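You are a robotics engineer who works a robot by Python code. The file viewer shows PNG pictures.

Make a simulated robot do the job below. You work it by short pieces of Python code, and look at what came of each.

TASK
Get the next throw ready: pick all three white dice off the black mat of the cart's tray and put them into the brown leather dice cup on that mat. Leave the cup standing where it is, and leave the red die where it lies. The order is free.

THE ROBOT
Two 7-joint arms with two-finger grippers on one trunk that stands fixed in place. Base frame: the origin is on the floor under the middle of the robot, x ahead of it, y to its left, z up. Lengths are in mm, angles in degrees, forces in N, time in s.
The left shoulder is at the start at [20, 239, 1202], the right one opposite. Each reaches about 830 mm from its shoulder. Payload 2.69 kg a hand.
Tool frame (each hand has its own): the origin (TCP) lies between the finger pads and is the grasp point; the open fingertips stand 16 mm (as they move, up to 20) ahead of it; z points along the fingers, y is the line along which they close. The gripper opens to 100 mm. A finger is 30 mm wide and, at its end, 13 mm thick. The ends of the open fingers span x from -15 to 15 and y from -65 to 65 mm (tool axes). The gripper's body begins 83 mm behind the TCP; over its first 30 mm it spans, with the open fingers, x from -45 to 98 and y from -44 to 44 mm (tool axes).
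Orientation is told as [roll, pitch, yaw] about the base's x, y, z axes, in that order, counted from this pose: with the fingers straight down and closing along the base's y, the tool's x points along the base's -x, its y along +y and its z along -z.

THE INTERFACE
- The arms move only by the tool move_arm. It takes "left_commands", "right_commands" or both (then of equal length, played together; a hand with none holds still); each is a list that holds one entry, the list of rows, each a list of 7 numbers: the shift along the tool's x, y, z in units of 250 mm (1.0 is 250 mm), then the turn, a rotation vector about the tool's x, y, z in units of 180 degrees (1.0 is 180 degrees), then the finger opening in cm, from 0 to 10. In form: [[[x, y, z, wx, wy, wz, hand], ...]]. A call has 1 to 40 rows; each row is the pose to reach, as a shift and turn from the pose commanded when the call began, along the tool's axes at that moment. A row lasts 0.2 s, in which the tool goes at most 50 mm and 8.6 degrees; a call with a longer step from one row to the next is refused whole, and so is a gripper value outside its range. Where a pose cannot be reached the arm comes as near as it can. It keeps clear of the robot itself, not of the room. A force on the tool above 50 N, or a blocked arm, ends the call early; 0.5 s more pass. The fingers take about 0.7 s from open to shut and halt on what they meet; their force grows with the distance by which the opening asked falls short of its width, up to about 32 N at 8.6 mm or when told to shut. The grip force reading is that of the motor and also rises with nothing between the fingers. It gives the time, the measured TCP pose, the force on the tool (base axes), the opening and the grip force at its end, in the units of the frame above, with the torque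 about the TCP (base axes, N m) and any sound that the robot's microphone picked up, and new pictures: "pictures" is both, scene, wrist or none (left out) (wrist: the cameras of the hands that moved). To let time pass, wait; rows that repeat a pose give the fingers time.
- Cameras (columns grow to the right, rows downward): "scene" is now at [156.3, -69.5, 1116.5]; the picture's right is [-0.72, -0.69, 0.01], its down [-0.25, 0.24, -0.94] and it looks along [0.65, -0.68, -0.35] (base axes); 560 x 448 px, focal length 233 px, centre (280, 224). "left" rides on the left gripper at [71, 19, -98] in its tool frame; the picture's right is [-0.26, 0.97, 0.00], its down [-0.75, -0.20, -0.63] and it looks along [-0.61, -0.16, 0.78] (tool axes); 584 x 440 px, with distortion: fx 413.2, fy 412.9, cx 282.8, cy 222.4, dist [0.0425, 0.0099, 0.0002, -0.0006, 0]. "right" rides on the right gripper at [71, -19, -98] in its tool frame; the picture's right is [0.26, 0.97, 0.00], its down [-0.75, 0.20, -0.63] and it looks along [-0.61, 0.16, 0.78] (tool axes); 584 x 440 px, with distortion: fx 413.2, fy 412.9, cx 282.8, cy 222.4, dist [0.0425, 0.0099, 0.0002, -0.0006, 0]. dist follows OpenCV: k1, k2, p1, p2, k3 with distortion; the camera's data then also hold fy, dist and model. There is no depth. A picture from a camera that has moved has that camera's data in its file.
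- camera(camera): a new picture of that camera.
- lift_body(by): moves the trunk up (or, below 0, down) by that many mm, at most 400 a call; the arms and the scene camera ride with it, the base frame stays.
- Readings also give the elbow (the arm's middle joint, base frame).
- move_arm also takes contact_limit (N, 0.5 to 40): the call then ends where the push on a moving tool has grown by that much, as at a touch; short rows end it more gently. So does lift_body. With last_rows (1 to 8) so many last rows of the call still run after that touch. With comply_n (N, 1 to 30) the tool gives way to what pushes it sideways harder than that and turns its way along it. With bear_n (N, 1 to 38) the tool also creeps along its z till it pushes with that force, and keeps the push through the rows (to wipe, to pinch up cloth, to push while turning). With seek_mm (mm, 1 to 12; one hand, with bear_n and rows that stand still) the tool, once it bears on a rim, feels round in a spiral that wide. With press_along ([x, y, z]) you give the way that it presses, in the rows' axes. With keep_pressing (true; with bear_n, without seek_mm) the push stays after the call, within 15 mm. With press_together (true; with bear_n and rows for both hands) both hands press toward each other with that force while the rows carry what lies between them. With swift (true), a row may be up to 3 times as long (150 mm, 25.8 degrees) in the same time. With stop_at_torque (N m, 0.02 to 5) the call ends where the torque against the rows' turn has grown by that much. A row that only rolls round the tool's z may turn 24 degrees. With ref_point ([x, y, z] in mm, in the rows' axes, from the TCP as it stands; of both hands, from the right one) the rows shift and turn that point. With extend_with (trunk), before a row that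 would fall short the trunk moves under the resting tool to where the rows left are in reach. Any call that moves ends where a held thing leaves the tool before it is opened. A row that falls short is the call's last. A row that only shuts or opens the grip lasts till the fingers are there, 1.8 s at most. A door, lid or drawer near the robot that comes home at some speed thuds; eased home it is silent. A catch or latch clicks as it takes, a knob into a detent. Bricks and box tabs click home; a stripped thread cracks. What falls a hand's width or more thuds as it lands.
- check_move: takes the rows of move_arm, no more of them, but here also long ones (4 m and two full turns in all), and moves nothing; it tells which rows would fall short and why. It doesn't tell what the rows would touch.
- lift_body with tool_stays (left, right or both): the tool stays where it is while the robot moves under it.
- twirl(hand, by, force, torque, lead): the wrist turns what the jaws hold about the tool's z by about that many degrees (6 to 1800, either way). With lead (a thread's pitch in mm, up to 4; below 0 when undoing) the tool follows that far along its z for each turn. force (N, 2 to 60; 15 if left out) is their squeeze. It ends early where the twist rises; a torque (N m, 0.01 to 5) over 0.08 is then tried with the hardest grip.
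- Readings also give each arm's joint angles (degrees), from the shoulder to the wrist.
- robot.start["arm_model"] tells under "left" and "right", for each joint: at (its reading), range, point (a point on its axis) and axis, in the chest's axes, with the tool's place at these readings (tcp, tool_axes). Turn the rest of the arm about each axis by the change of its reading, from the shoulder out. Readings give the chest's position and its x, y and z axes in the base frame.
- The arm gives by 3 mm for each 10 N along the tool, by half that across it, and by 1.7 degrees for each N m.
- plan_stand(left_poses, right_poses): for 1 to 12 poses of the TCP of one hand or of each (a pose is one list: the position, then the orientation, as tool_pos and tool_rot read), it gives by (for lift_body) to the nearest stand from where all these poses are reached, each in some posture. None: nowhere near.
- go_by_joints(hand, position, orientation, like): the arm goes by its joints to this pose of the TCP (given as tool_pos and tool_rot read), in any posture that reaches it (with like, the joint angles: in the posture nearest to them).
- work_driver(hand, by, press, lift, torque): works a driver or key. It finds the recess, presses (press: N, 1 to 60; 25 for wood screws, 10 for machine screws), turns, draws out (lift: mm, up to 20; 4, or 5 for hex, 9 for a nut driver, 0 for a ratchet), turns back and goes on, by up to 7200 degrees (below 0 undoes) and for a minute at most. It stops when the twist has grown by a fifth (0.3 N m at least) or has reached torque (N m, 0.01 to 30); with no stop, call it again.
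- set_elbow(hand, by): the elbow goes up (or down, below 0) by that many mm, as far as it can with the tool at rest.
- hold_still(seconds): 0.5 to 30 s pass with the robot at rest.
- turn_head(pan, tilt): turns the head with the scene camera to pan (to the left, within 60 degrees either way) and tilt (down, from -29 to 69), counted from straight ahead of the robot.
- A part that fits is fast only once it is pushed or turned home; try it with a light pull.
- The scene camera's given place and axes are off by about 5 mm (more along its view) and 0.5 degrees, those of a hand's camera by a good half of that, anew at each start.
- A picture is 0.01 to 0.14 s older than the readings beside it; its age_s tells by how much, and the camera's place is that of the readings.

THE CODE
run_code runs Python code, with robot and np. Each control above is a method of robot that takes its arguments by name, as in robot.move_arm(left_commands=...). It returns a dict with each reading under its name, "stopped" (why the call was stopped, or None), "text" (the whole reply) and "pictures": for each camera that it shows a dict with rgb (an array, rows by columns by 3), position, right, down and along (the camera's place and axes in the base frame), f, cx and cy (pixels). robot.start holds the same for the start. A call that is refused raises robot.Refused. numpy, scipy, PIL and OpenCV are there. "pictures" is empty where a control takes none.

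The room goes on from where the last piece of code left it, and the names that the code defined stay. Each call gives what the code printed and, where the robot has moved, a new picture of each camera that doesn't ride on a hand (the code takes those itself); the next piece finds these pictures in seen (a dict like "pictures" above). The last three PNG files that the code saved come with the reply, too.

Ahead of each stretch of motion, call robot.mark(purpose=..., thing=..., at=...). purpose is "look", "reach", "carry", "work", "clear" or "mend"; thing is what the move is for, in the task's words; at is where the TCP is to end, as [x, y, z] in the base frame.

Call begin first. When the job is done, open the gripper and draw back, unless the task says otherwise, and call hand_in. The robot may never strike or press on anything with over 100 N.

Request:
begin()

```text
The code runs in /workdir/runs/start0.
clock: 0.0
left_tool_pos: [431.3, -22.4, 1146.8]
left_tool_rot: [0.2, -0.1, 0.0]
left_ft_force: [-0.4, -0.1, 0.5]
left_ft_torque: [0.01, 0.02, 0.0]
left_grip_width: 99.8
left_gripper_force: 0.0
left_joint angles: [121.6, 8.2, 77.7, 86.4, 120.8, 85.5, -106.4]
left_elbow: [298.0, 255.9, 1363.6]
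right_tool_pos: [334.6, -513.7, 1104.7]
right_tool_rot: [0.2, 0.1, 0.0]
right_ft_force: [0.6, -0.4, 0.0]
right_ft_torque: [-0.02, -0.03, -0.02]
right_grip_width: 100.2
right_gripper_force: 0.1
right_joint angles: [168.8, 23.6, -35.3, 107.0, -14.7, -50.1, -30.7]
right_elbow: [99.8, -384.4, 1481.9]
trunk travel left (down, up): [-429.0, 261.0]
chest position: [21.1, 0.1, 1202.1]
chest axes: [[0.9999, 0.0003, -0.0172], [-0.0003, 1.0, 0.0001], [0.0172, -0.0001, 0.9999]]
head pan, tilt: [-46.1, 19.8]
at 0 s; pictures: scene
```

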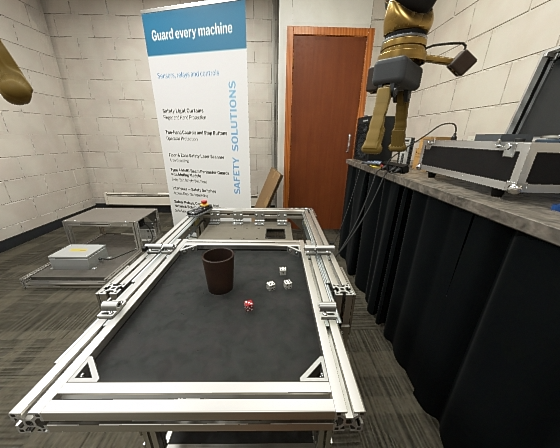

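```python
from PIL import Image
import cv2
print(robot.start.keys())
P={}
for c in ['scene','left','right']:
    r=robot.camera(camera=c)
    p=r['pictures'][c]; P[c]=p
    print(c,{k:v for k,v in p.items() if k!='rgb'})
im=Image.fromarray(P['scene']['rgb']); im.crop((170,220,350,340)).resize((1080,720),Image.BICUBIC).save('s.png')
Image.fromarray(P['left']['rgb']).save('l.png');Image.fromarray(P['right']['rgb']).save('r.png')
print(robot.start['arm_model'])
```

```text
dict_keys(['stopped', 'text', 'clock', 'left_tool_pos', 'left_tool_rot', 'left_ft_force', 'left_ft_torque', 'left_grip_width', 'left_gripper_force', 'left_joint angles', 'left_elbow', 'right_tool_pos', 'right_tool_rot', 'right_ft_force', 'right_ft_torque', 'right_grip_width', 'right_gripper_force', 'right_joint angles', 'right_elbow', 'trunk travel left (down, up)', 'chest position', 'chest axes', 'head pan, tilt', 'pictures', 'arm_model'])
scene {'position': array([ 156.3,  -69.5, 1116.5]), 'right': array([-0.7197, -0.6941,  0.0124]), 'down': array([-0.2511,  0.2437, -0.9368]), 'along': array([ 0.6472, -0.6773, -0.3497]), 'f': 233.1, 'cx': 280.0, 'cy': 224.0, 'age_s': 0.022}
left {'position': array([ 361.7,   -3. , 1246.5]), 'right': array([0.2559, 0.9667, 0.0017]), 'down': array([ 0.7514, -0.1999,  0.6288]), 'along': array([ 0.6083, -0.1596, -0.7776]), 'f': 413.2, 'cx': 282.8, 'cy': 222.4, 'fy': 412.9, 'dist': array([ 0.0425,  0.0099,  0.0002, -0.0006,  0.    ]), 'model': 'radial', 'age_s': 0.046}
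right {'position': array([ 261.8, -533.5, 1203.3]), 'right': array([-0.2573,  0.9663,  0.0037]), 'down': array([0.7505, 0.1974, 0.6307]), 'along': array([ 0.6087,  0.165 , -0.776 ]), 'f': 413.2, 'cx': 282.8, 'cy': 222.4, 'fy': 412.9, 'dist': array([ 0.0425,  0.0099,  0.0002, -0.0006,  0.    ]), 'model': 'radial', 'age_s': 0.024}
{'left': {'at': [121.63, 8.19, 77.68, 86.38, 120.77, 85.47, -106.37], 'range': [[-66.0, 170.0], [-23.0, 147.0], [-147.0, 147.0], [2.0, 144.0], [-164.0, 164.0], [-115.0, 115.0], [-172.0, 172.0]], 'point': [[-0.7, 169.9, 0.4], [-0.7, 238.9, 0.4], [79.9, 252.7, 52.0], [274.9, 256.3, 169.3], [326.2, 171.2, 178.5], [383.7, -22.3, 164.2], [385.7, -22.2, 109.3]], 'axis': [[0.0, -1.0, 0.0001], [-0.539, 0.0001, 0.8423], [-0.8337, -0.1426, -0.5335], [0.501, 0.2111, -0.8393], [-0.2845, 0.9561, 0.0706], [0.9586, 0.2827, 0.0337], [-0.0347, -0.0015, 0.9994]], 'slides': [False, False, False, False, False, False, False], 'tcp': [390.9, -22.0, -40.6], 'tool_axes': [[-0.9994, -0.001, -0.0347], [-0.001, 1.0, 0.0015], [0.0347, 0.0015, -0.9994]]}, 'right': {'at': [168.83, 23.56, -35.3, 106.97, -14.69, -50.14, -30.65], 'range': [[-66.0, 170.0], [-23.0, 147.0], [-147.0, 147.0], [2.0, 144.0], [-164.0, 164.0], [-115.0, 115.0], [-172.0, 172.0]], 'point': [[-0.7, -169.7, 0.4], [-0.7, -238.7, 0.4], [14.9, -277.4, 87.7], [74.1, -383.2, 280.3], [150.2, -436.2, 243.7], [288.2, -515.2, 118.5], [290.1, -515.0, 63.5]], 'axis': [[0.0, -1.0, 0.0001], [0.9842, 0.0, -0.1768], [0.1621, -0.3996, 0.9023], [0.6264, 0.7482, 0.2188], [0.6819, -0.39, -0.6188], [-0.5102, -0.8598, -0.0204], [0.0348, 0.003, -0.9994]], 'slides': [False, False, False, False, False, False, False], 'tcp': [295.3, -514.5, -86.4], 'tool_axes': [[-0.9994, 0.0008, -0.0348], [0.0007, 1.0, 0.0031], [0.0348, 0.003, -0.9994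]]}}
at 0 s; pictures: s.png, l.png, r.png
```

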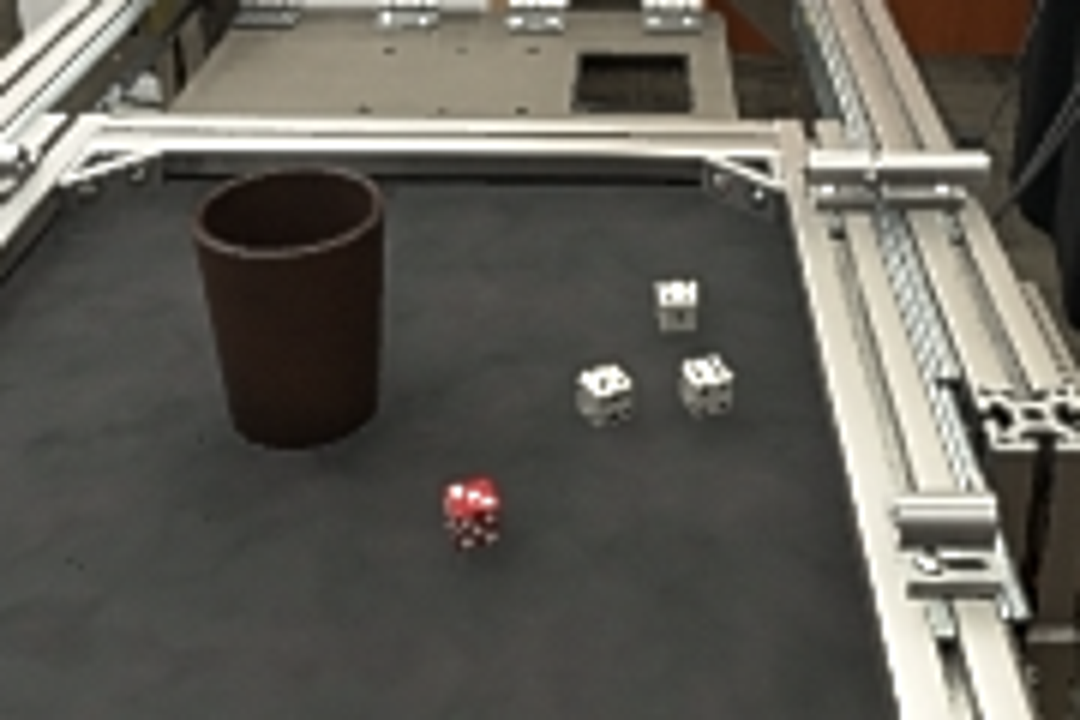

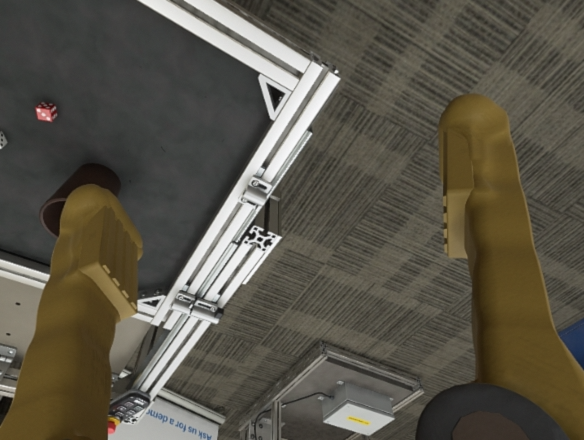

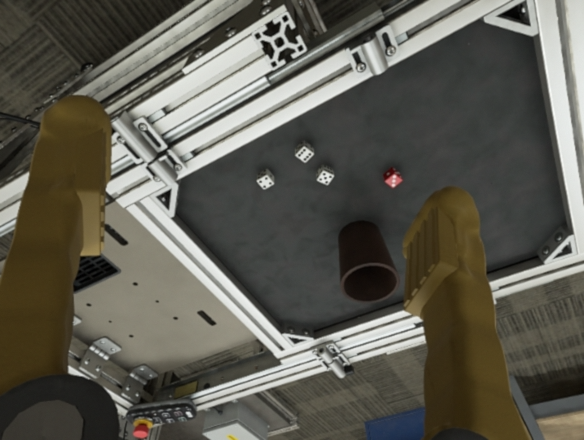

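```python
def ray(p,u,v):
    if 'dist' in p:
        K=np.array([[p['f'],0,p['cx']],[0,p['fy'],p['cy']],[0,0,1]])
        x,y=cv2.undistortPoints(np.array([[[u,v]]],float),K,np.array(p['dist'])).ravel()
    else:
        x,y=(u-p['cx'])/p['f'],(v-p['cy'])/p['f']
    d=x*p['right']+y*p['down']+p['along']; return np.array(p['position']),d/np.linalg.norm(d)
def tri(*rs):
    A=np.zeros((3,3));b=np.zeros(3)
    for o,d in rs:
        M=np.eye(3)-np.outer(d,d);A+=M;b+=M@o
    X=np.linalg.solve(A,b)
    return X,[round(float(np.linalg.norm(np.cross(X-o,d))),1) for o,d in rs]
def onz(p,u,v,z):
    o,d=ray(p,u,v);return o+d*(z-o[2])/d[2]
def proj(p,X):
    X=np.atleast_2d(X)-p['position']
    Q=np.stack([X@p['right'],X@p['down'],X@p['along']],1)
    K=np.array([[p['f'],0,p['cx']],[0,p.get('fy',p['f']),p['cy']],[0,0,1]])
    return cv2.projectPoints(Q,np.zeros(3),np.zeros(3),K,np.array(p.get('dist',np.zeros(5))))[0].reshape(-1,2)
def zoom(p,box,s,name):
    Image.fromarray(p['rgb']).crop(box).resize(((box[2]-box[0])*s,(box[3]-box[1])*s),Image.BICUBIC).save(name)
zoom(P['right'],(240,130,420,310),6,'r.png')
zoom(P['left'],(0,80,180,260),6,'l.png')
```

```text
at 0 s; pictures: r.png, l.png
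```

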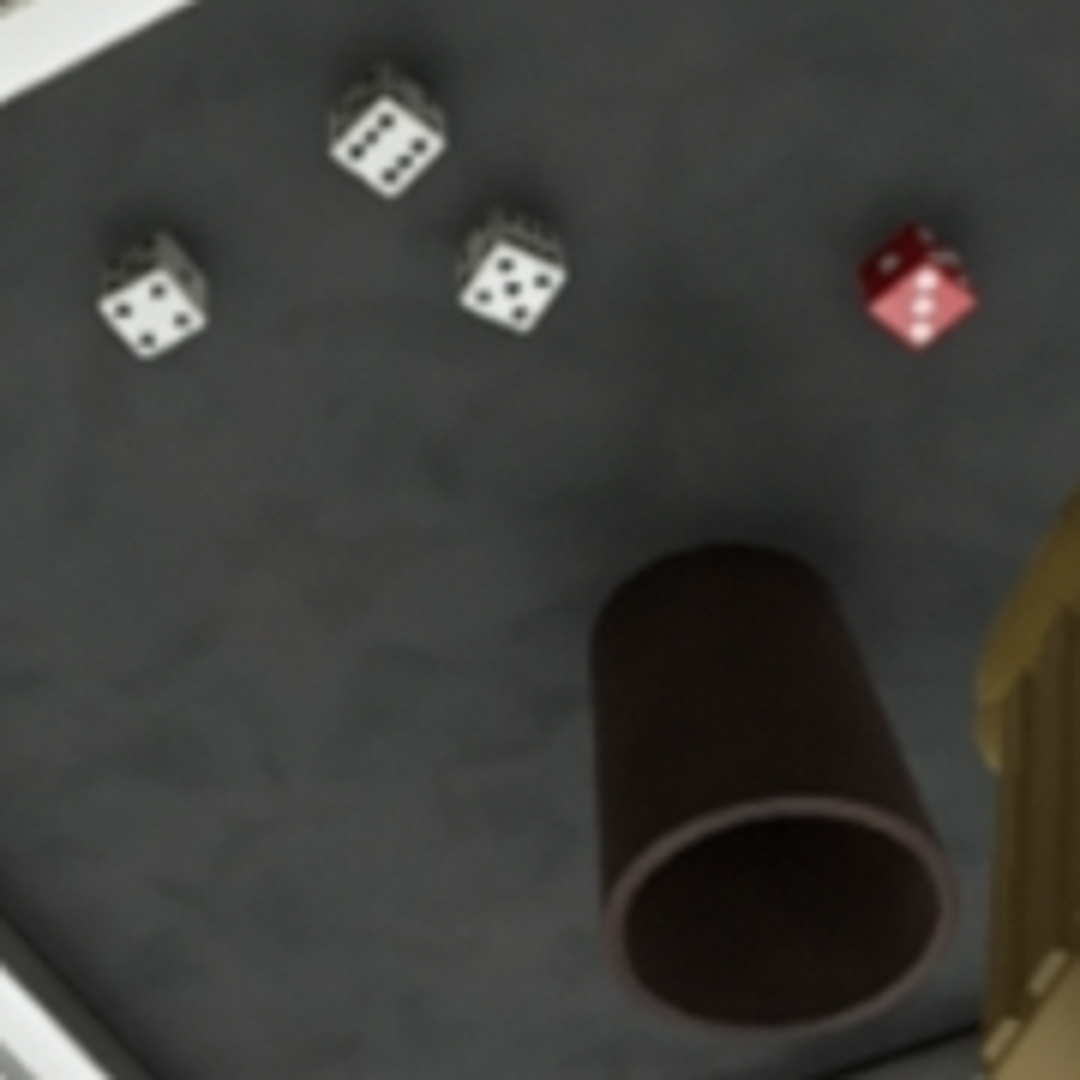

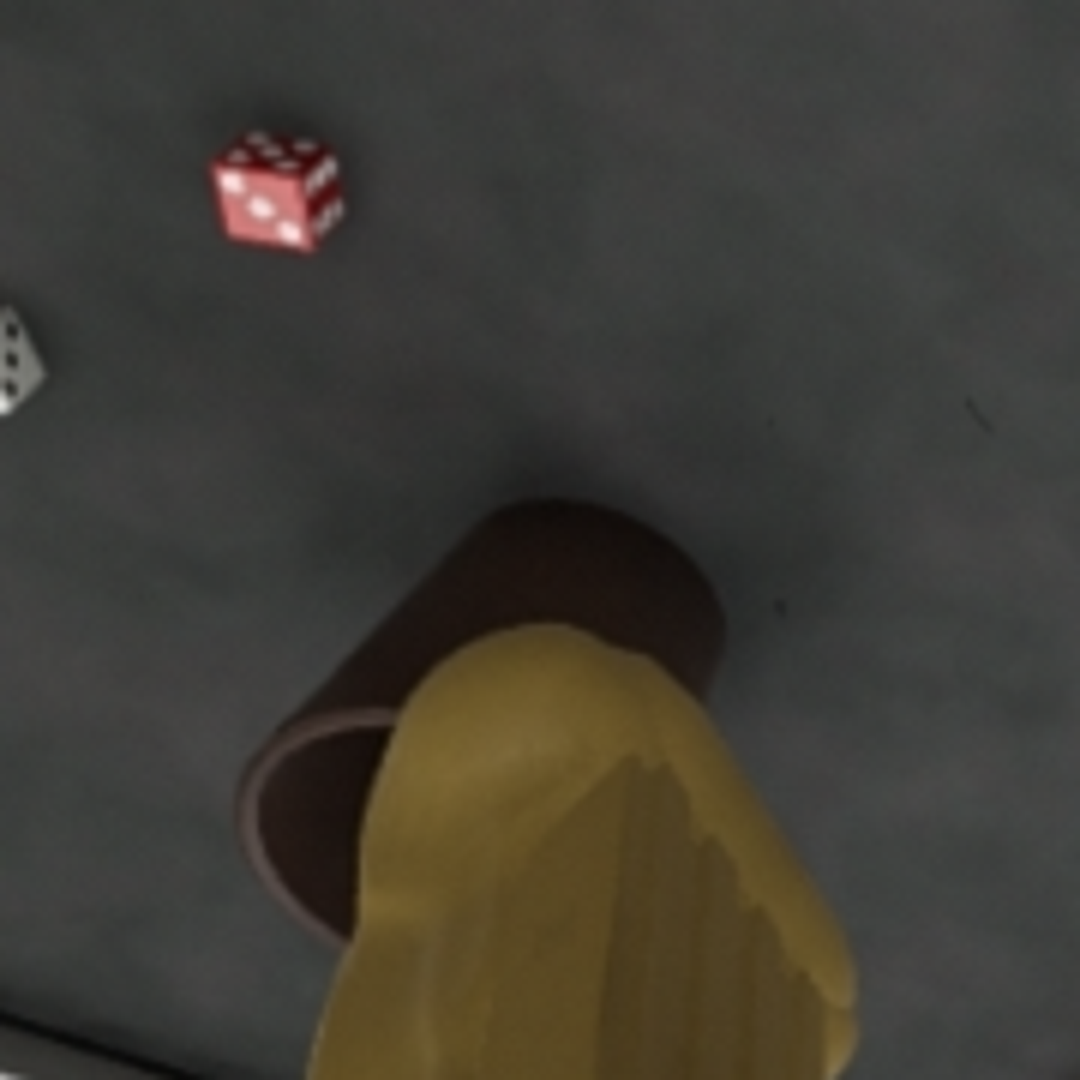

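```python
R=lambda u,v:(240+u/6-.5,130+v/6-.5)
L=lambda u,v:(0+u/6-.5,80+v/6-.5)
S=lambda u,v:(170+u/6-.5,220+v/6-.5)
print('red',tri(ray(P['right'],*R(923,305)),ray(P['left'],*L(261,207))),tri(ray(P['right'],*R(923,305)),ray(P['left'],*L(261,207)),ray(P['scene'],*S(472,494))))
for n,r,s in [('d4',(152,314),(677,292)),('d6',(388,147),(707,369)),('d5',(513,288),(604,380)),('cup',(782,917),(289,212))]:
    print(n,tri(ray(P['right'],*R(*r)),ray(P['scene'],*S(*s))))
cor={'d4':[(97,304),(160,267),(208,322),(146,362)],'d6':[(330,151),(387,94),(446,143),(391,200)],'d5':[(459,297),(502,241),(567,274),(524,335)]}
for z in [825,835]:
  for n,c in cor.items():
    X=np.array([onz(P['right'],*R(*q),z) for q in c]);e=np.roll(X,-1,0)-X
    print(n,X.mean(0).round(1),np.linalg.norm(e,axis=1).round(1),np.degrees(np.arctan2(e[:,1],e[:,0])).round(1))
```

```text
red (array([ 495.59412113, -330.1298558 ,  779.53172793]), [0.4, 0.4]) (array([ 496.39387651, -329.02677201,  776.83793019]), [1.0, 2.4, 2.6])
d4 (array([ 539.01535163, -480.98695013,  776.79705496]), [0.6, 0.6])
d6 (array([ 488.84266984, -445.62722108,  776.65462016]), [1.3, 1.3])
d5 (array([ 514.89891181, -411.03921024,  775.10567165]), [0.9, 0.9])
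cup (array([ 607.18245985, -327.05899453,  848.65099309]), [1.1, 1.1])
d4 [ 508.3 -486.6  825. ] [14.  14.5 14.5 15.3] [ 139.    50.5  -37.8 -131.4]
d6 [ 464.4 -455.1  825. ] [14.6 14.2 14.6 14.7] [ 154.1   62.8  -23.9 -117.1]
d5 [ 486.1 -425.   825. ] [13.8 14.  14.8 14.9] [ 164.1   75.   -12.6 -109. ]
d4 [ 501.8 -487.8  835. ] [13.7 14.1 14.2 14.9] [ 139.    50.5  -37.8 -131.4]
d6 [ 459.  -457.1  835. ] [14.2 13.8 14.2 14.3] [ 154.1   62.8  -23.9 -117.1]
d5 [ 480.2 -427.9  835. ] [13.4 13.6 14.4 14.5] [ 164.1   75.   -12.6 -109. ]
at 0 s; pictures: none, as the robot has not moved
```

```python
D={}
for n,c in cor.items():
    X=np.array([onz(P['right'],*R(*q),778) for q in c]);e=np.roll(X,-1,0)-X;D[n]=X.mean(0)
    print(n,X.mean(0).round(1),np.linalg.norm(e,axis=1).round(1))
def circ(X):
    A=np.c_[2*X[:,:2],np.ones(len(X))];s=np.linalg.lstsq(A,(X[:,:2]**2).sum(1),rcond=None)[0]
    r=np.sqrt(s[2]+s[0]**2+s[1]**2);return s[:2].round(1),round(r,1),(np.linalg.norm(X[:,:2]-s[:2],axis=1)-r).round(1)
inner=[(624,935),(680,848),(790,813),(890,837),(940,905),(890,985),(770,1025),(670,1000)]
print(circ(np.array([onz(P['right'],*R(*q),851) for q in inner])))
print(circ(np.array([onz(P['right'],*R(*q),762) for q in [(592,645),(620,590),(680,552),(740,542),(795,558),(830,598)]])))
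print('mat edge',onz(P['right'],182,182,762),onz(P['right'],480,20,762))
print('rail end',tri(ray(P['right'],279,39),ray(P['scene'],342,290)))
print('skirt',onz(P['scene'],400,365,0),onz(P['scene'],450,440,0),onz(P['scene'],370,310,0))
print([ray(P['scene'],*q)[1] for q in [(347,161),(560,228)]])
poses=[[*D['d5'][:2],782,0,0,75],[*D['d6'][:2],782,0,0,64],[*D['d4'][:2],782,0,0,50],[606,-328,840,0,0,60],[606,-328,900,0,0,60]]
print(robot.plan_stand(right_poses=poses)['text'])
zoom(P['scene'],(340,0,500,180),6,'s.png')
zoom(P['right'],(0,0,584,440),2,'r.png')
```

```text
d4 [ 539.  -480.8  778. ] [15.8 16.3 16.3 17.2]
d6 [ 489.6 -445.3  778. ] [16.4 15.9 16.4 16.5]
d5 [ 514.  -411.6  778. ] [15.5 15.7 16.7 16.7]
(array([ 605.3, -328.8]), np.float64(32.1), array([ 0.3,  0.1,  0.2, -0.6,  0.4, -0. ,  0.1, -0.5]))
(array([ 604.1, -329.8]), np.float64(28.4), array([ 0.4, -0.6, -0.3,  0.5,  0.3, -0.4]))
mat edge [ 576.58121686 -580.44408055  762.        ] [ 314.09995532 -319.52319162  762.        ]
rail end (array([ 371.47677366, -506.43227729,  779.67619154]), [3.0, 3.0])
skirt [  309.43602009 -1158.06621782     0.        ] [  54.36367257 -954.10791995    0.        ] [  603.65725402 -1452.53271781     0.        ]
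[array([ 0.47276384, -0.87693677, -0.0864654 ]), array([-0.14178941, -0.96410458, -0.22449527])]
by: None
at 0 s; pictures: scene, s.png, r.png
```

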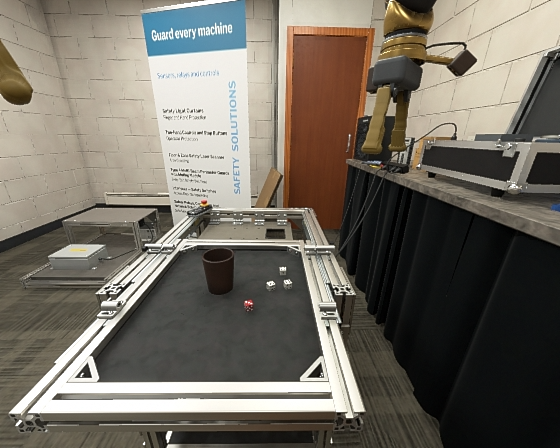

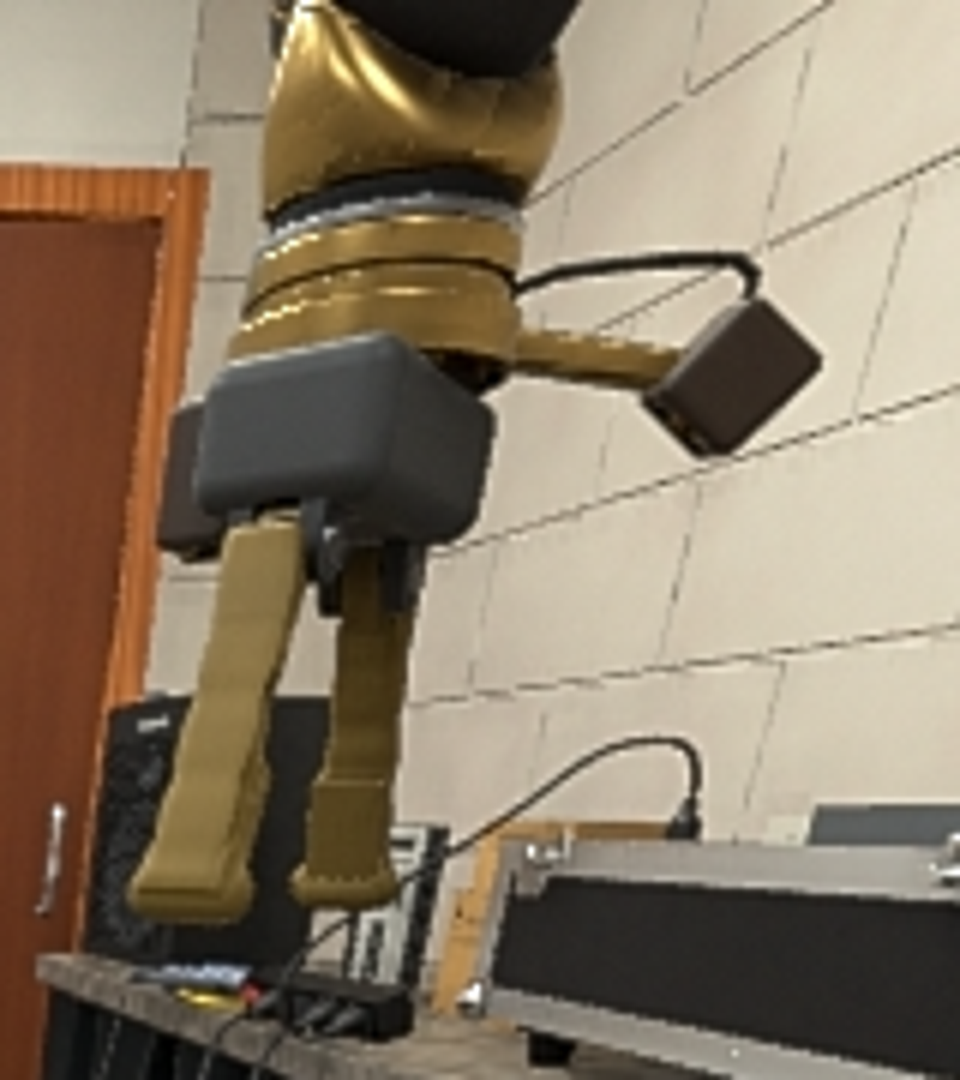

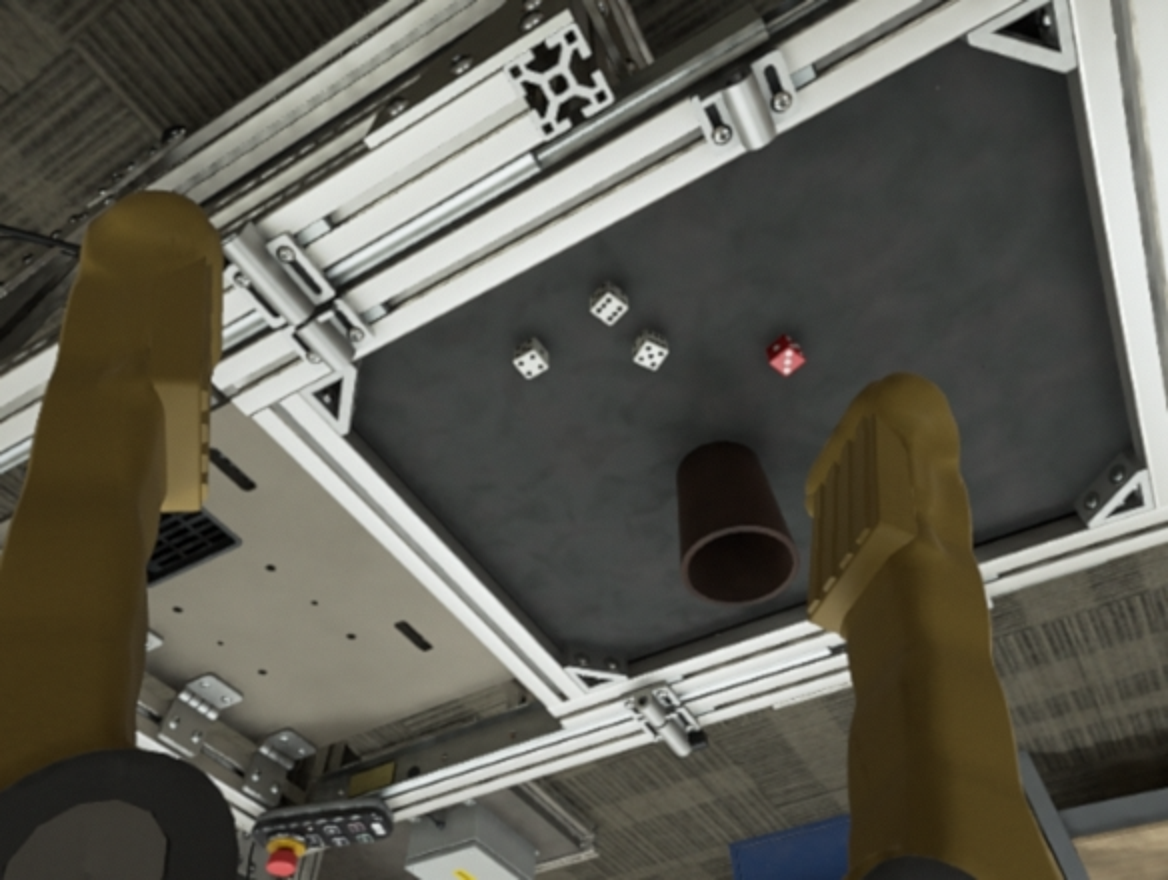

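```python
for n,pos,yaws in [('d5',[514,-411.6,782],[75,-15,-105]),('d6',[489.6,-445.3,782],[64,-26,-116]),('d4',[539,-481,782],[50,-40,-130]),('cup',[605,-329,830],[60,0,-30,-110]),('cuphi',[605,-329,890],[60,0,-30,-110])]:
    for y in yaws:
        print(n,y,robot.plan_stand(right_poses=[[*pos,0,0,y]])['text'])
```

```text
d5 75 by: -200.0
d5 -15 by: -200.0
d5 -105 by: -200.0
d6 64 by: -200.0
d6 -26 by: -200.0
d6 -116 by: -200.0
d4 50 by: -200.0
d4 -40 by: -200.0
d4 -130 by: -200.0
cup 60 by: None
cup 0 by: None
cup -30 by: None
cup -110 by: None
cuphi 60 by: None
cuphi 0 by: None
cuphi -30 by: None
cuphi -110 by: None
at 0 s; pictures: scene
```

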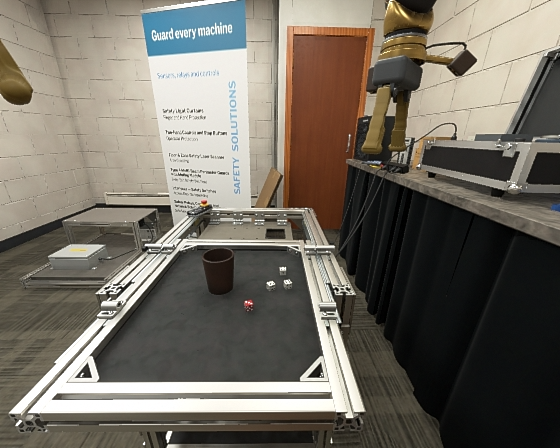

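```python
from scipy.spatial.transform import Rotation as Ro, Slerp
R0=np.diag([-1.,1,-1])
def rpy2R(r): return Ro.from_euler('xyz',r,degrees=True).as_matrix()@R0
def R2rpy(M): return Ro.from_matrix(M@R0.T).as_euler('xyz',degrees=True)
def ori(yaw,lean=0,az=0):
    ax=np.array([np.sin(np.radians(az)),-np.cos(np.radians(az)),0])
    return Ro.from_rotvec(ax*np.radians(lean)).as_matrix()@rpy2R([0,0,yaw])
print(ori(0,10,0)[:,2])
for lean in [2,4,6,8,12,16]:
    for y in [60,0]:
        o=list(R2rpy(ori(y,lean,9)))
        print(lean,y,[robot.plan_stand(right_poses=[[605,-329,z,*o]])['text'] for z in (810,840,890)])
am=robot.start['arm_model']['right']
def fk(q):
    T=np.eye(4);pts=[]
    for i in range(7):
        p=np.array(am['point'][i]);pts.append(T[:3,:3]@p+T[:3,3])
        M=Ro.from_rotvec(np.array(am['axis'][i])*np.radians(q[i]-am['at'][i])).as_matrix()
        A=np.eye(4);A[:3,:3]=M;A[:3,3]=p-M@p;T=T@A
    return T[:3,:3]@np.array(am['tcp'])+T[:3,3],T[:3,:3]@np.array(am['tool_axes']).T,np.array(pts)
for e in [2,10,20,30,40,50,60]:
    q=list(am['at']);q[3]=e;pts=fk(q)[2];print(e,np.linalg.norm(pts[5]-pts[1]))
```

```text
[ 0.17364818  0.         -0.98480775]
2 60 ['by: -200.0', 'by: -100.0', 'by: -100.0']
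2 0 ['by: -200.0', 'by: -100.0', 'by: -100.0']
4 60 ['by: -200.0', 'by: -100.0', 'by: -100.0']
4 0 ['by: -200.0', 'by: -100.0', 'by: -100.0']
6 60 ['by: -200.0', 'by: -100.0', 'by: -100.0']
6 0 ['by: -200.0', 'by: -100.0', 'by: -100.0']
8 60 ['by: -200.0', 'by: -100.0', 'by: -100.0']
8 0 ['by: -200.0', 'by: -100.0', 'by: -100.0']
12 60 ['by: -200.0', 'by: -100.0', 'by: -100.0']
12 0 ['by: -200.0', 'by: -100.0', 'by: -100.0']
16 60 ['by: -200.0', 'by: -100.0', 'by: -100.0']
16 0 ['by: -200.0', 'by: -100.0', 'by: -100.0']
2 620.941007262217
10 622.8064156326366
20 620.8780895115112
30 614.2317870527841
40 602.9183418691483
50 587.0243095578977
60 566.6713506607791
at 0 s; pictures: scene
```

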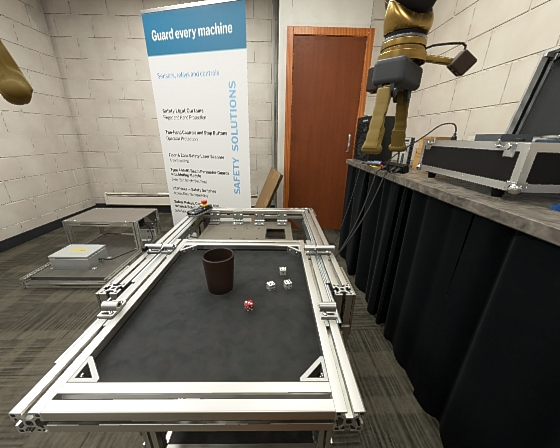

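```python
o=list(R2rpy(ori(60,5,0)))
poses=[[*D['d5'][:2],782,0,0,75],[*D['d6'][:2],782,0,0,64],[*D['d4'][:2],782,0,0,50],[605,-329,820,*o],[600,-329,895,*o]]
print(robot.plan_stand(right_poses=poses)['text'])
t=np.array(robot.start['right_tool_pos'])
for d in [(0,0,0),(0,57,-16),(0,-57,-16),(0,0,83),(0,0,150),(-20,0,150),(-71,-19,98)]:
    print(d,((proj(P['scene'],t+d)[0]+.5-[340,0])*6).round())
cp=np.array(robot.start['chest position']);ca=np.array(robot.start['chest axes'])
print(cp+np.array(am['tcp'])@ca,[ (cp+np.array(p)@ca).round() for p in am['point']])
print(robot.start['right_tool_pos'],robot.start['right_elbow'])
```

```text
by: -200.0
(0, 0, 0) [241. 875.]
(0, 57, -16) [149. 939.]
(0, -57, -16) [303. 923.]
(0, 0, 83) [289. 562.]
(0, 0, 150) [334. 273.]
(-20, 0, 150) [416. 254.]
(-71, -19, 98) [615. 473.]
[ 315.03874 -514.30277 1110.57803] [array([  20., -170., 1202.]), array([  20., -239., 1202.]), array([  38., -277., 1290.]), array([ 100., -383., 1481.]), array([ 176., -436., 1443.]), array([ 311., -515., 1316.]), array([ 312., -515., 1261.])]
[334.6, -513.7, 1104.7] [99.8, -384.4, 1481.9]
at 0 s; pictures: scene
```

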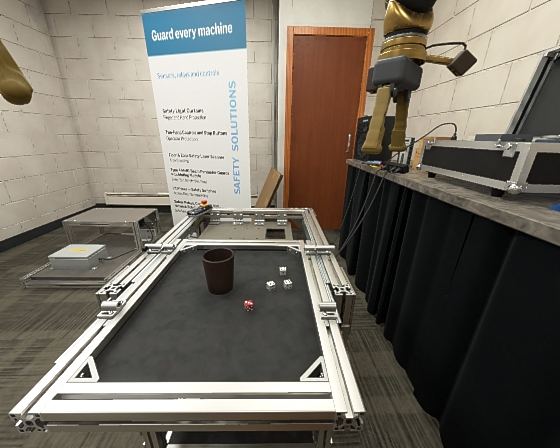

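```python
robot.mark(purpose='reach',thing='first white die',at=[490,-445,783])
st=robot.lift_body(by=-185);print(st['text'])
from scipy.interpolate import PchipInterpolator
def cur(): return np.array(st['right_tool_pos']),rpy2R(st['right_tool_rot'])
def torows(poses):
    p0,M0=cur()
    return [[*map(float,M0.T@(np.array(p)-p0)/250),*map(float,Ro.from_matrix(M0.T@M).as_rotvec()/np.pi),float(g)] for p,M,g in poses]
def ease(n):
    t=np.arange(1,n+1)/n;return .5*t+.5*(3*t*t-2*t**3)
def line(p,M,g0,g1,n):
    p0,M0=cur();sl=Slerp([0,1],Ro.from_matrix([M0,M]))
    return [(p0+(np.array(p)-p0)*s,sl(min(s,1)).as_matrix(),g0+(g1-g0)*s) for s in ease(n)]
def go(poses,**k):
    global st
    st=robot.move_arm(right_commands=[torows(poses)],pictures='wrist',**k)
    print('\n'.join(l for l in st['text'].split('\n') if not l.startswith(('left','chest','head','trunk'))))
    return st['pictures']['right']
pl=line([489.6,-445.3,830],ori(64),10,4,12)
print(robot.check_move(right_commands=[torows(pl)])['text'])
p1=robot.camera(camera='right')['pictures']['right'];zoom(p1,(0,0,584,440),2,'r.png')
```

```text
clock: 2.7
left_tool_pos: [432.0, -20.7, 961.6]
left_tool_rot: [0.2, -0.1, 0.0]
left_ft_force: [-0.1, 0.2, -0.6]
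left_ft_torque: [0.03, 0.05, 0.01]
left_grip_width: 99.8
left_gripper_force: 0.0
left_joint angles: [121.5, 8.1, 77.6, 85.6, 120.7, 85.7, -107.0]
left_elbow: [297.6, 256.5, 1179.7]
right_tool_pos: [333.1, -513.2, 919.6]
right_tool_rot: [0.2, 0.1, 0.0]
right_ft_force: [0.5, -1.5, 0.1]
right_ft_torque: [-0.04, 0.05, 0.0]
right_grip_width: 100.2
right_gripper_force: 0.0
right_joint angles: [168.5, 23.7, -34.8, 106.6, -14.8, -50.3, -30.2]
right_elbow: [102.6, -385.0, 1297.0]
trunk travel left (down, up): [-244.0, 446.0]
chest position: [16.4, -0.5, 1016.5]
chest axes: [[0.9999, 0.0003, -0.0173], [-0.0003, 1.0, 0.0001], [0.0173, -0.0001, 0.9999]]
head pan, tilt: [-46.1, 19.8]
every row is in reach
at 3 s; pictures: scene, r.png
```

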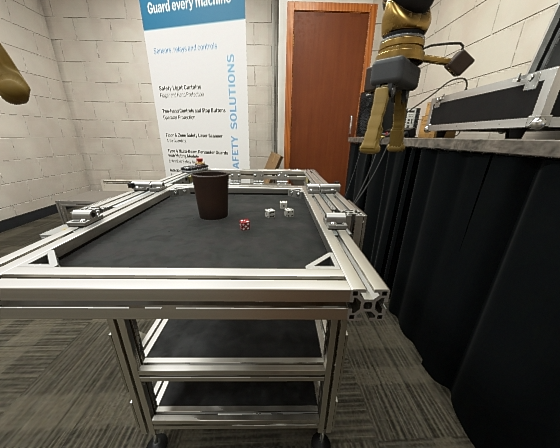

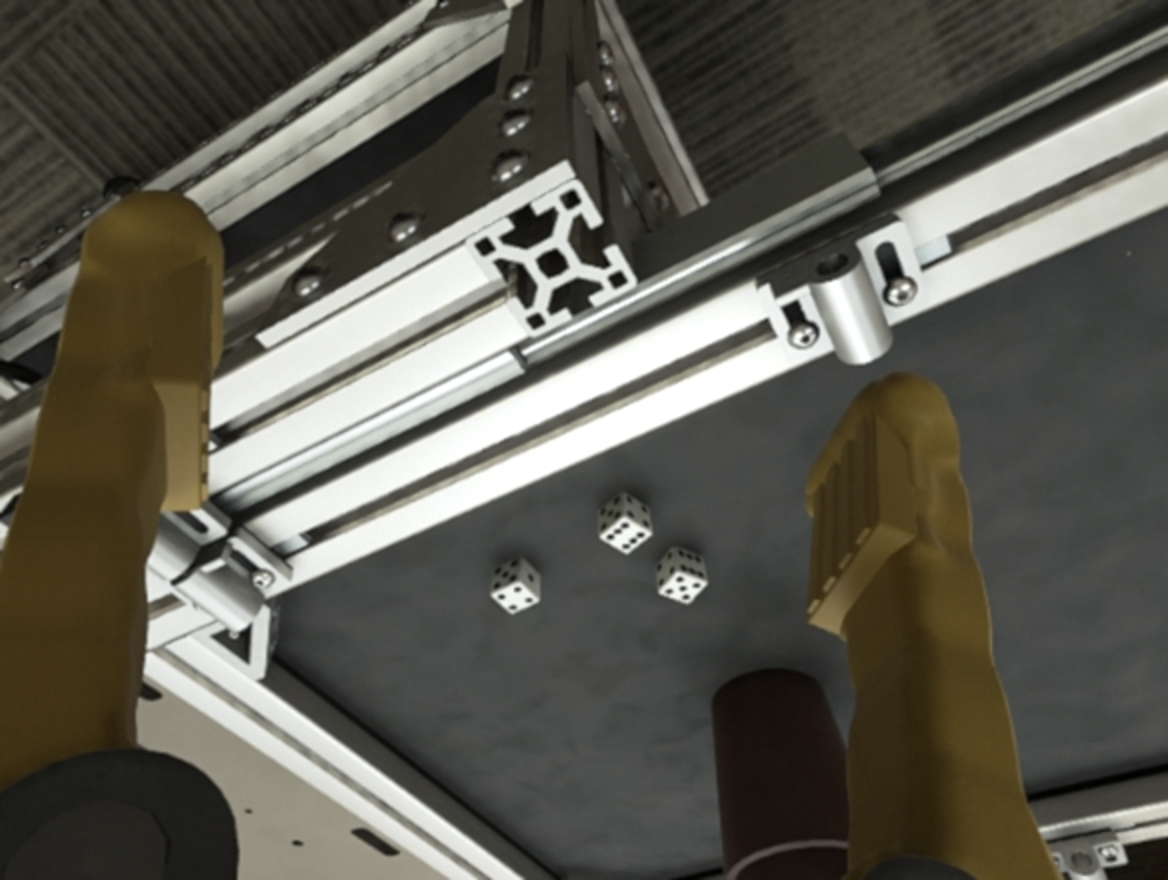

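```python
S1=seen['scene']
for n,r,s in [('d4',(152,314),(516,597)),('d6',(388,147),(626,535)),('d5',(513,288),(684,587))]:
    print(n,tri(ray(P['right'],*R(*r)),ray(p1,s[0]/2-.5,s[1]/2-.5)))
print('screw',tri(ray(P['right'],722/2-.5,133/2-.5),ray(p1,803/2-.5,335/2-.5)))
p2=go(pl);zoom(p2,(0,0,584,440),2,'r.png')
```

```text
d4 (array([ 539.614755  , -481.46608014,  777.17822265]), [0.7, 0.7])
d6 (array([ 489.88122519, -446.2095915 ,  777.83166591]), [0.9, 0.9])
d5 (array([ 515.4524736 , -411.71646559,  776.36227358]), [0.8, 0.8])
screw (array([ 375.25824688, -424.67506601,  793.72808063]), [1.2, 1.2])
clock: 6.2
right_tool_pos: [489.6, -446.4, 832.3]
right_tool_rot: [0.2, -0.2, 64.1]
right_ft_force: [-0.4, -0.6, -0.4]
right_ft_torque: [0.0, -0.01, 0.0]
right_grip_width: 39.9
right_gripper_force: 0.1
right_joint angles: [139.1, 32.0, -1.6, 85.1, -28.5, -51.7, -69.1]
right_elbow: [217.8, -411.7, 1203.4]
right joints allow a turn about the tool's z of: [300.0, -120.0]
at 6 s; pictures: scene, r.png
```

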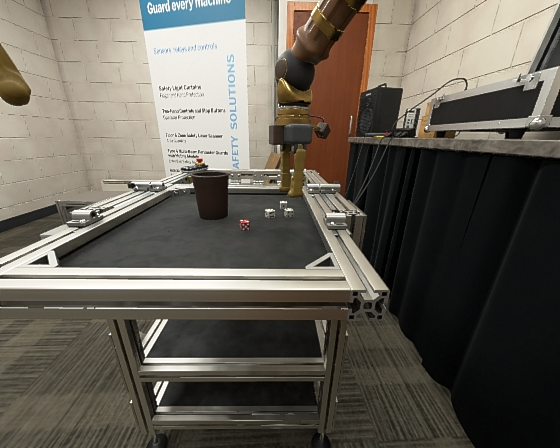

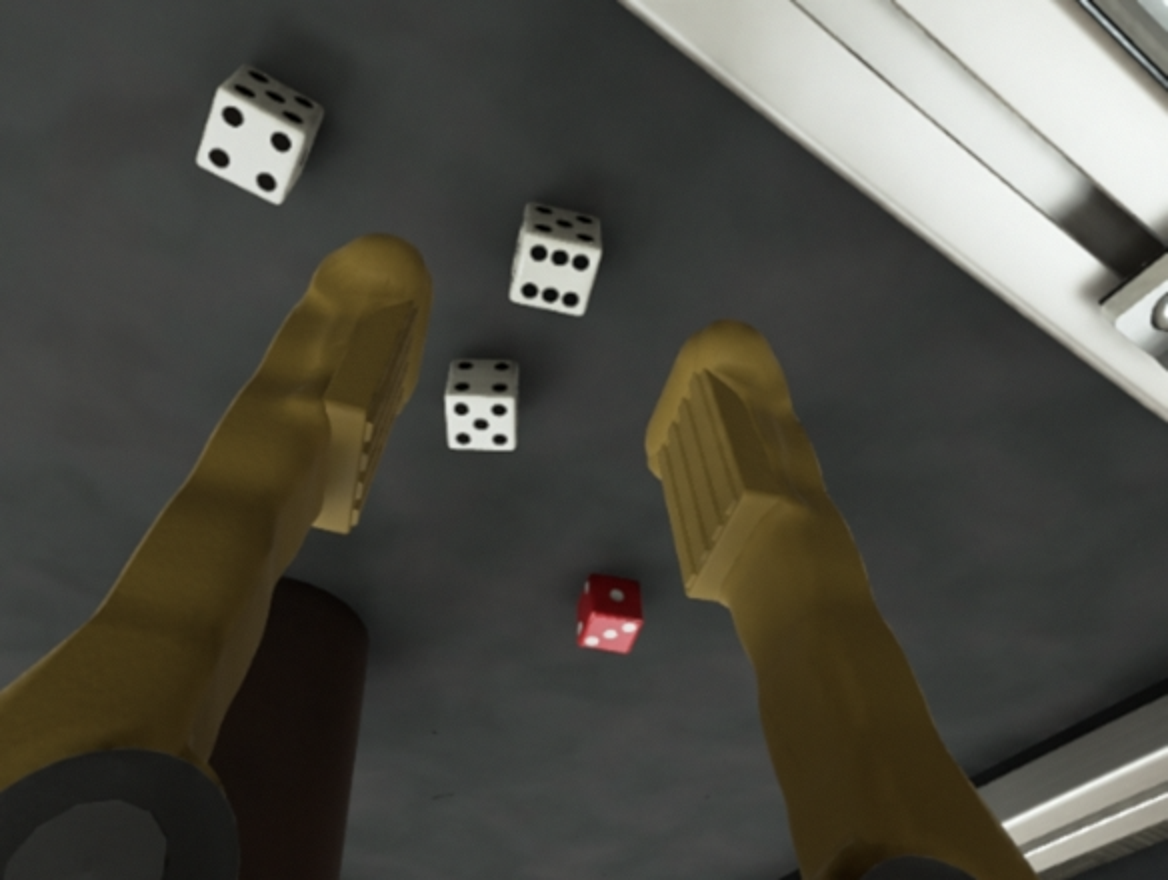

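```python
H=lambda u,v:(u/2-.5,v/2-.5)
for n,r,s,t in [('d4',(152,314),(516,597),(250,149.5)),('d6',(388,147),(626,535),(555,276.5)),('d5',(513,288),(684,587),(481,424))]:
    print(n,tri(ray(P['right'],*R(*r)),ray(p1,*H(*s)),ray(p2,*H(*t))),tri(ray(p1,*H(*s)),ray(p2,*H(*t))))
print('red',tri(ray(P['right'],*R(923,305)),ray(P['left'],*L(261,207)),ray(p2,*H(610,634))))
c2={'d4':[(218,88),(308,131),(280,205),(195,164)],'d6':[(521,236),(602,249),(584,317),(509,301)],'d5':[(445,395),(518,396),(515,451),(448,450)]}
for n,c in c2.items():
    X=np.array([onz(p2,*H(*q),778) for q in c]);e=np.roll(X,-1,0)-X
    print(n,X.mean(0).round(1),np.linalg.norm(e,axis=1).round(1),np.degrees(np.arctan2(e[:,1],e[:,0])).round(1))
def overlay(p,pts,name,s=2):
    im=cv2.resize(p['rgb'],None,fx=s,fy=s,interpolation=cv2.INTER_CUBIC)
    for u,v in (proj(p,np.array(pts))+.5)*s: cv2.circle(im,(int(u),int(v)),3,(0,255,255),-1)
    Image.fromarray(im).save(name)
p0,M0=cur()
overlay(p2,[p0+M0@np.array([x,y,z]) for x in(-15,-10,10,15) for y in(-20,20) for z in(-15,0,20)],'r.png')
zoom(seen['scene'],(180,100,340,240),7,'s.png')
```

```text
d4 (array([ 539.85626076, -479.52570307,  778.27489853]), [1.6, 2.8, 4.4]) (array([ 541.21633576, -478.51326075,  777.21749117]), [3.6, 3.6])
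d6 (array([ 490.9736187 , -444.35485216,  778.24771666]), [1.7, 2.7, 4.1]) (array([ 491.86081368, -443.66167669,  778.15206811]), [3.3, 3.3])
d5 (array([ 514.58742024, -411.26418132,  779.39935764]), [1.2, 2.5, 3.5]) (array([ 515.43311018, -410.67331759,  779.11806523]), [2.9, 2.9])
red (array([ 496.8213597, -329.6678318,  780.249512 ]), [1.1, 1.8, 2.8])
d4 [ 541.4 -475.2  778. ] [15.5 15.9 15.6 15.3] [ 142.1   48.5  -40.3 -131.6]
d6 [ 492.8 -439.9  778. ] [16.1 15.7 16.  14.6] [ 159.2   66.6  -24.7 -112.9]
d5 [ 516.7 -406.4  778. ] [16.4 16.1 15.8 16. ] [ 167.9   74.3  -12.3 -103.8]
at 6 s; pictures: r.png, s.png
```

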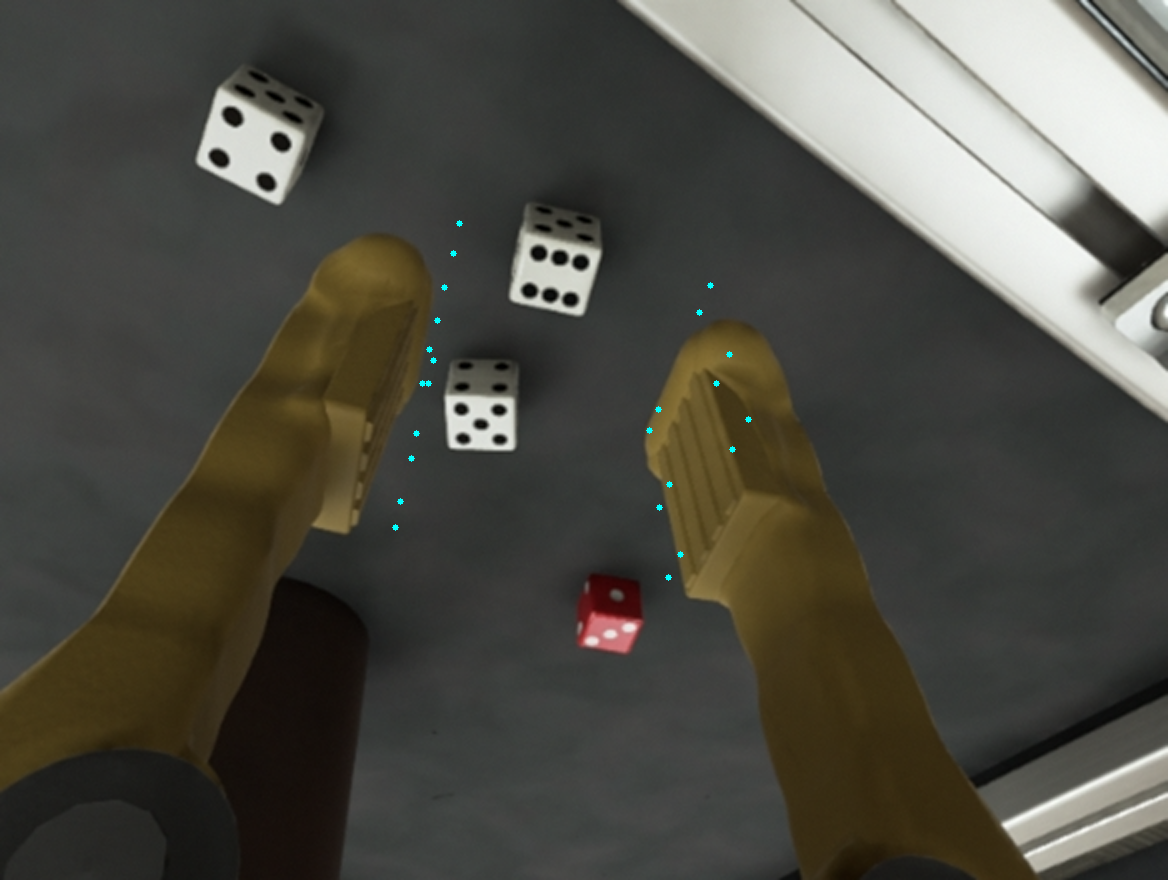

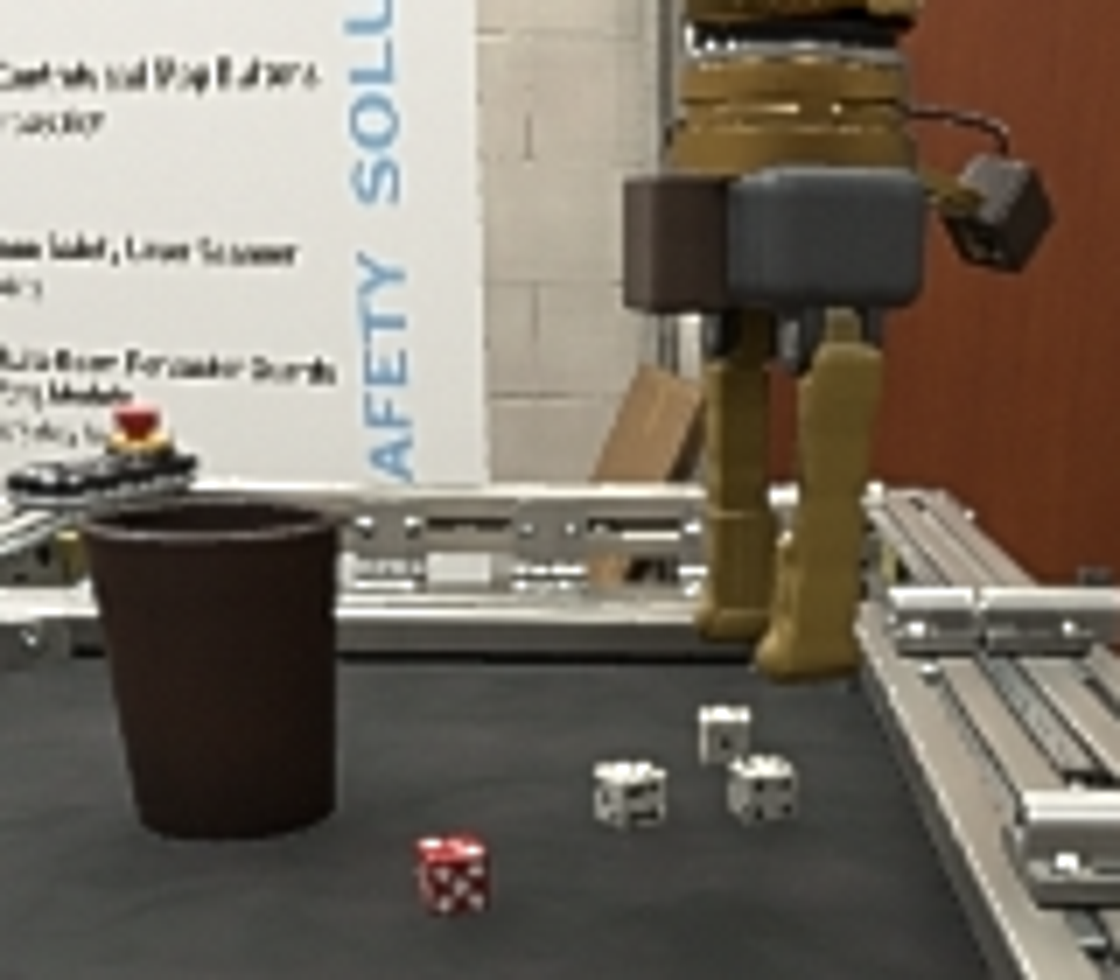

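```python
r=robot.camera(camera='right');p2b=r['pictures']['right'];print(r['text'],p2b['position'],p2['position'])
from scipy.optimize import least_squares
S2=seen['scene'];SS=lambda u,v:(180+u/7-.5,100+v/7-.5)
def adj(p,e):
    A=np.array([p['right'],p['down'],p['along']]).T;B=A@Ro.from_rotvec(np.radians(e[3:])).as_matrix()
    q=dict(p);q.update(position=p['position']+A@e[:3],right=B[:,0],down=B[:,1],along=B[:,2]);return q
names=['d4','d6','d5','red','cup']
obs=[]
def add(c,p,f,d):
    for n,q in d.items(): obs.append((c,p,names.index(n),f(*q)))
add(0,P['right'],R,dict(d4=(152,314),d6=(388,147),d5=(513,288),red=(923,305),cup=(782,920)))
add(0,p1,H,dict(d4=(516,597),d6=(626,535),d5=(684,587)))
add(0,p2,H,dict(d4=(250,149.5),d6=(555,276.5),d5=(481,424),red=(610,634)))
add(1,P['left'],L,dict(red=(261,207)))
add(2,P['scene'],S,dict(d4=(677,292),d6=(707,369),d5=(604,380),red=(472,494),cup=(289,210)))
add(2,S2,SS,dict(d4=(724,714),d6=(762,768),d5=(630,773),red=(452,848),cup=(213,522)))
pp,MM=cur()
pads=[((1,-1),(367,409)),((-1,-1),(350,531)),((1,1),(745,491)),((-1,1),(690,596))]
def res(x):
    E=x[:18].reshape(3,6);X=x[18:33].reshape(-1,3);a=x[33:]
    r=[(proj(adj(p,E[c]),X[i])[0]-uv)/0.7 for c,p,i,uv in obs]
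    r+=[(proj(adj(p2,E[0]),pp+MM@np.array([s[0]*a[0],s[1]*a[1],a[2]]))[0]-H(*uv))/1.5 for s,uv in pads]
    r+=[E[0]/[3,3,4,.3,.3,.3],E[1]/[3,3,4,.3,.3,.3],E[2]/[5,5,9,.5,.5,.5]]
    return np.concatenate(r)
x0=np.r_[np.zeros(18),540,-480,778,490,-445,778,515,-411,778,496,-330,778,605,-329,851,10,22,-15]
so=least_squares(res,x0);np.set_printoptions(suppress=True)
print(so.x[:18].reshape(3,6).round(2),so.x[18:].reshape(-1,3).round(1),so.fun.round(1));E=so.x[:18].reshape(3,6)
for n,c in c2.items():
    X=np.array([onz(adj(p2,E[0]),*H(*q),so.x[23]) for q in c]);e=np.roll(X,-1,0)-X
    print(n,X.mean(0).round(1),np.linalg.norm(e,axis=1).round(1))
zoom(p2b,(0,0,584,440),2,'r.png')
```

```text
taken [ 475.5 -517.   929.4] [ 475.5 -517.   929.4]
[[ 2.34 -2.9  -6.62 -0.62  0.12 -0.41]
 [ 1.5  -0.25  1.39  0.    0.17  0.05]
 [-2.96  0.06  8.64  0.04 -0.04 -0.17]] [[ 539.4 -478.4  780.2]
 [ 489.5 -442.8  779.6]
 [ 514.1 -408.2  779.6]
 [ 496.1 -325.2  780.3]
 [ 603.4 -323.8  854.7]
 [  10.9   24.9  -20.1]] [-0.7 -0.1 -0.7  0.2 -0.5  0.  -0.1  0.6  0.  -0.   0.7  0.2  0.8  0.3
  0.5  0.3 -0.  -0.   0.1 -0.3  0.1 -0.2  0.3 -0.3  0.1 -0.   0.3 -0.2
 -0.1  0.1  0.2 -0.2  0.1 -0.1  0.1 -0.2  0.1  0.5 -0.   0.1 -0.3  0.1
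 -0.3 -0.2 -0.1  0.2 -0.   0.5 -0.5  0.2  0.3 -0.3 -0.7 -0.5  0.8 -1.
 -1.7 -2.1  0.4 -1.4  0.5 -0.1  0.3  0.   0.6  0.2 -0.6  0.   1.   0.1
 -0.1 -0.3]
d4 [ 539.4 -478.3  779.6] [15.8 16.3 15.8 15.6]
d6 [ 489.8 -442.7  779.6] [16.4 16.  16.3 14.9]
d5 [ 514.  -408.2  779.6] [16.7 16.6 16.2 16.5]
at 6 s; pictures: r.png
```

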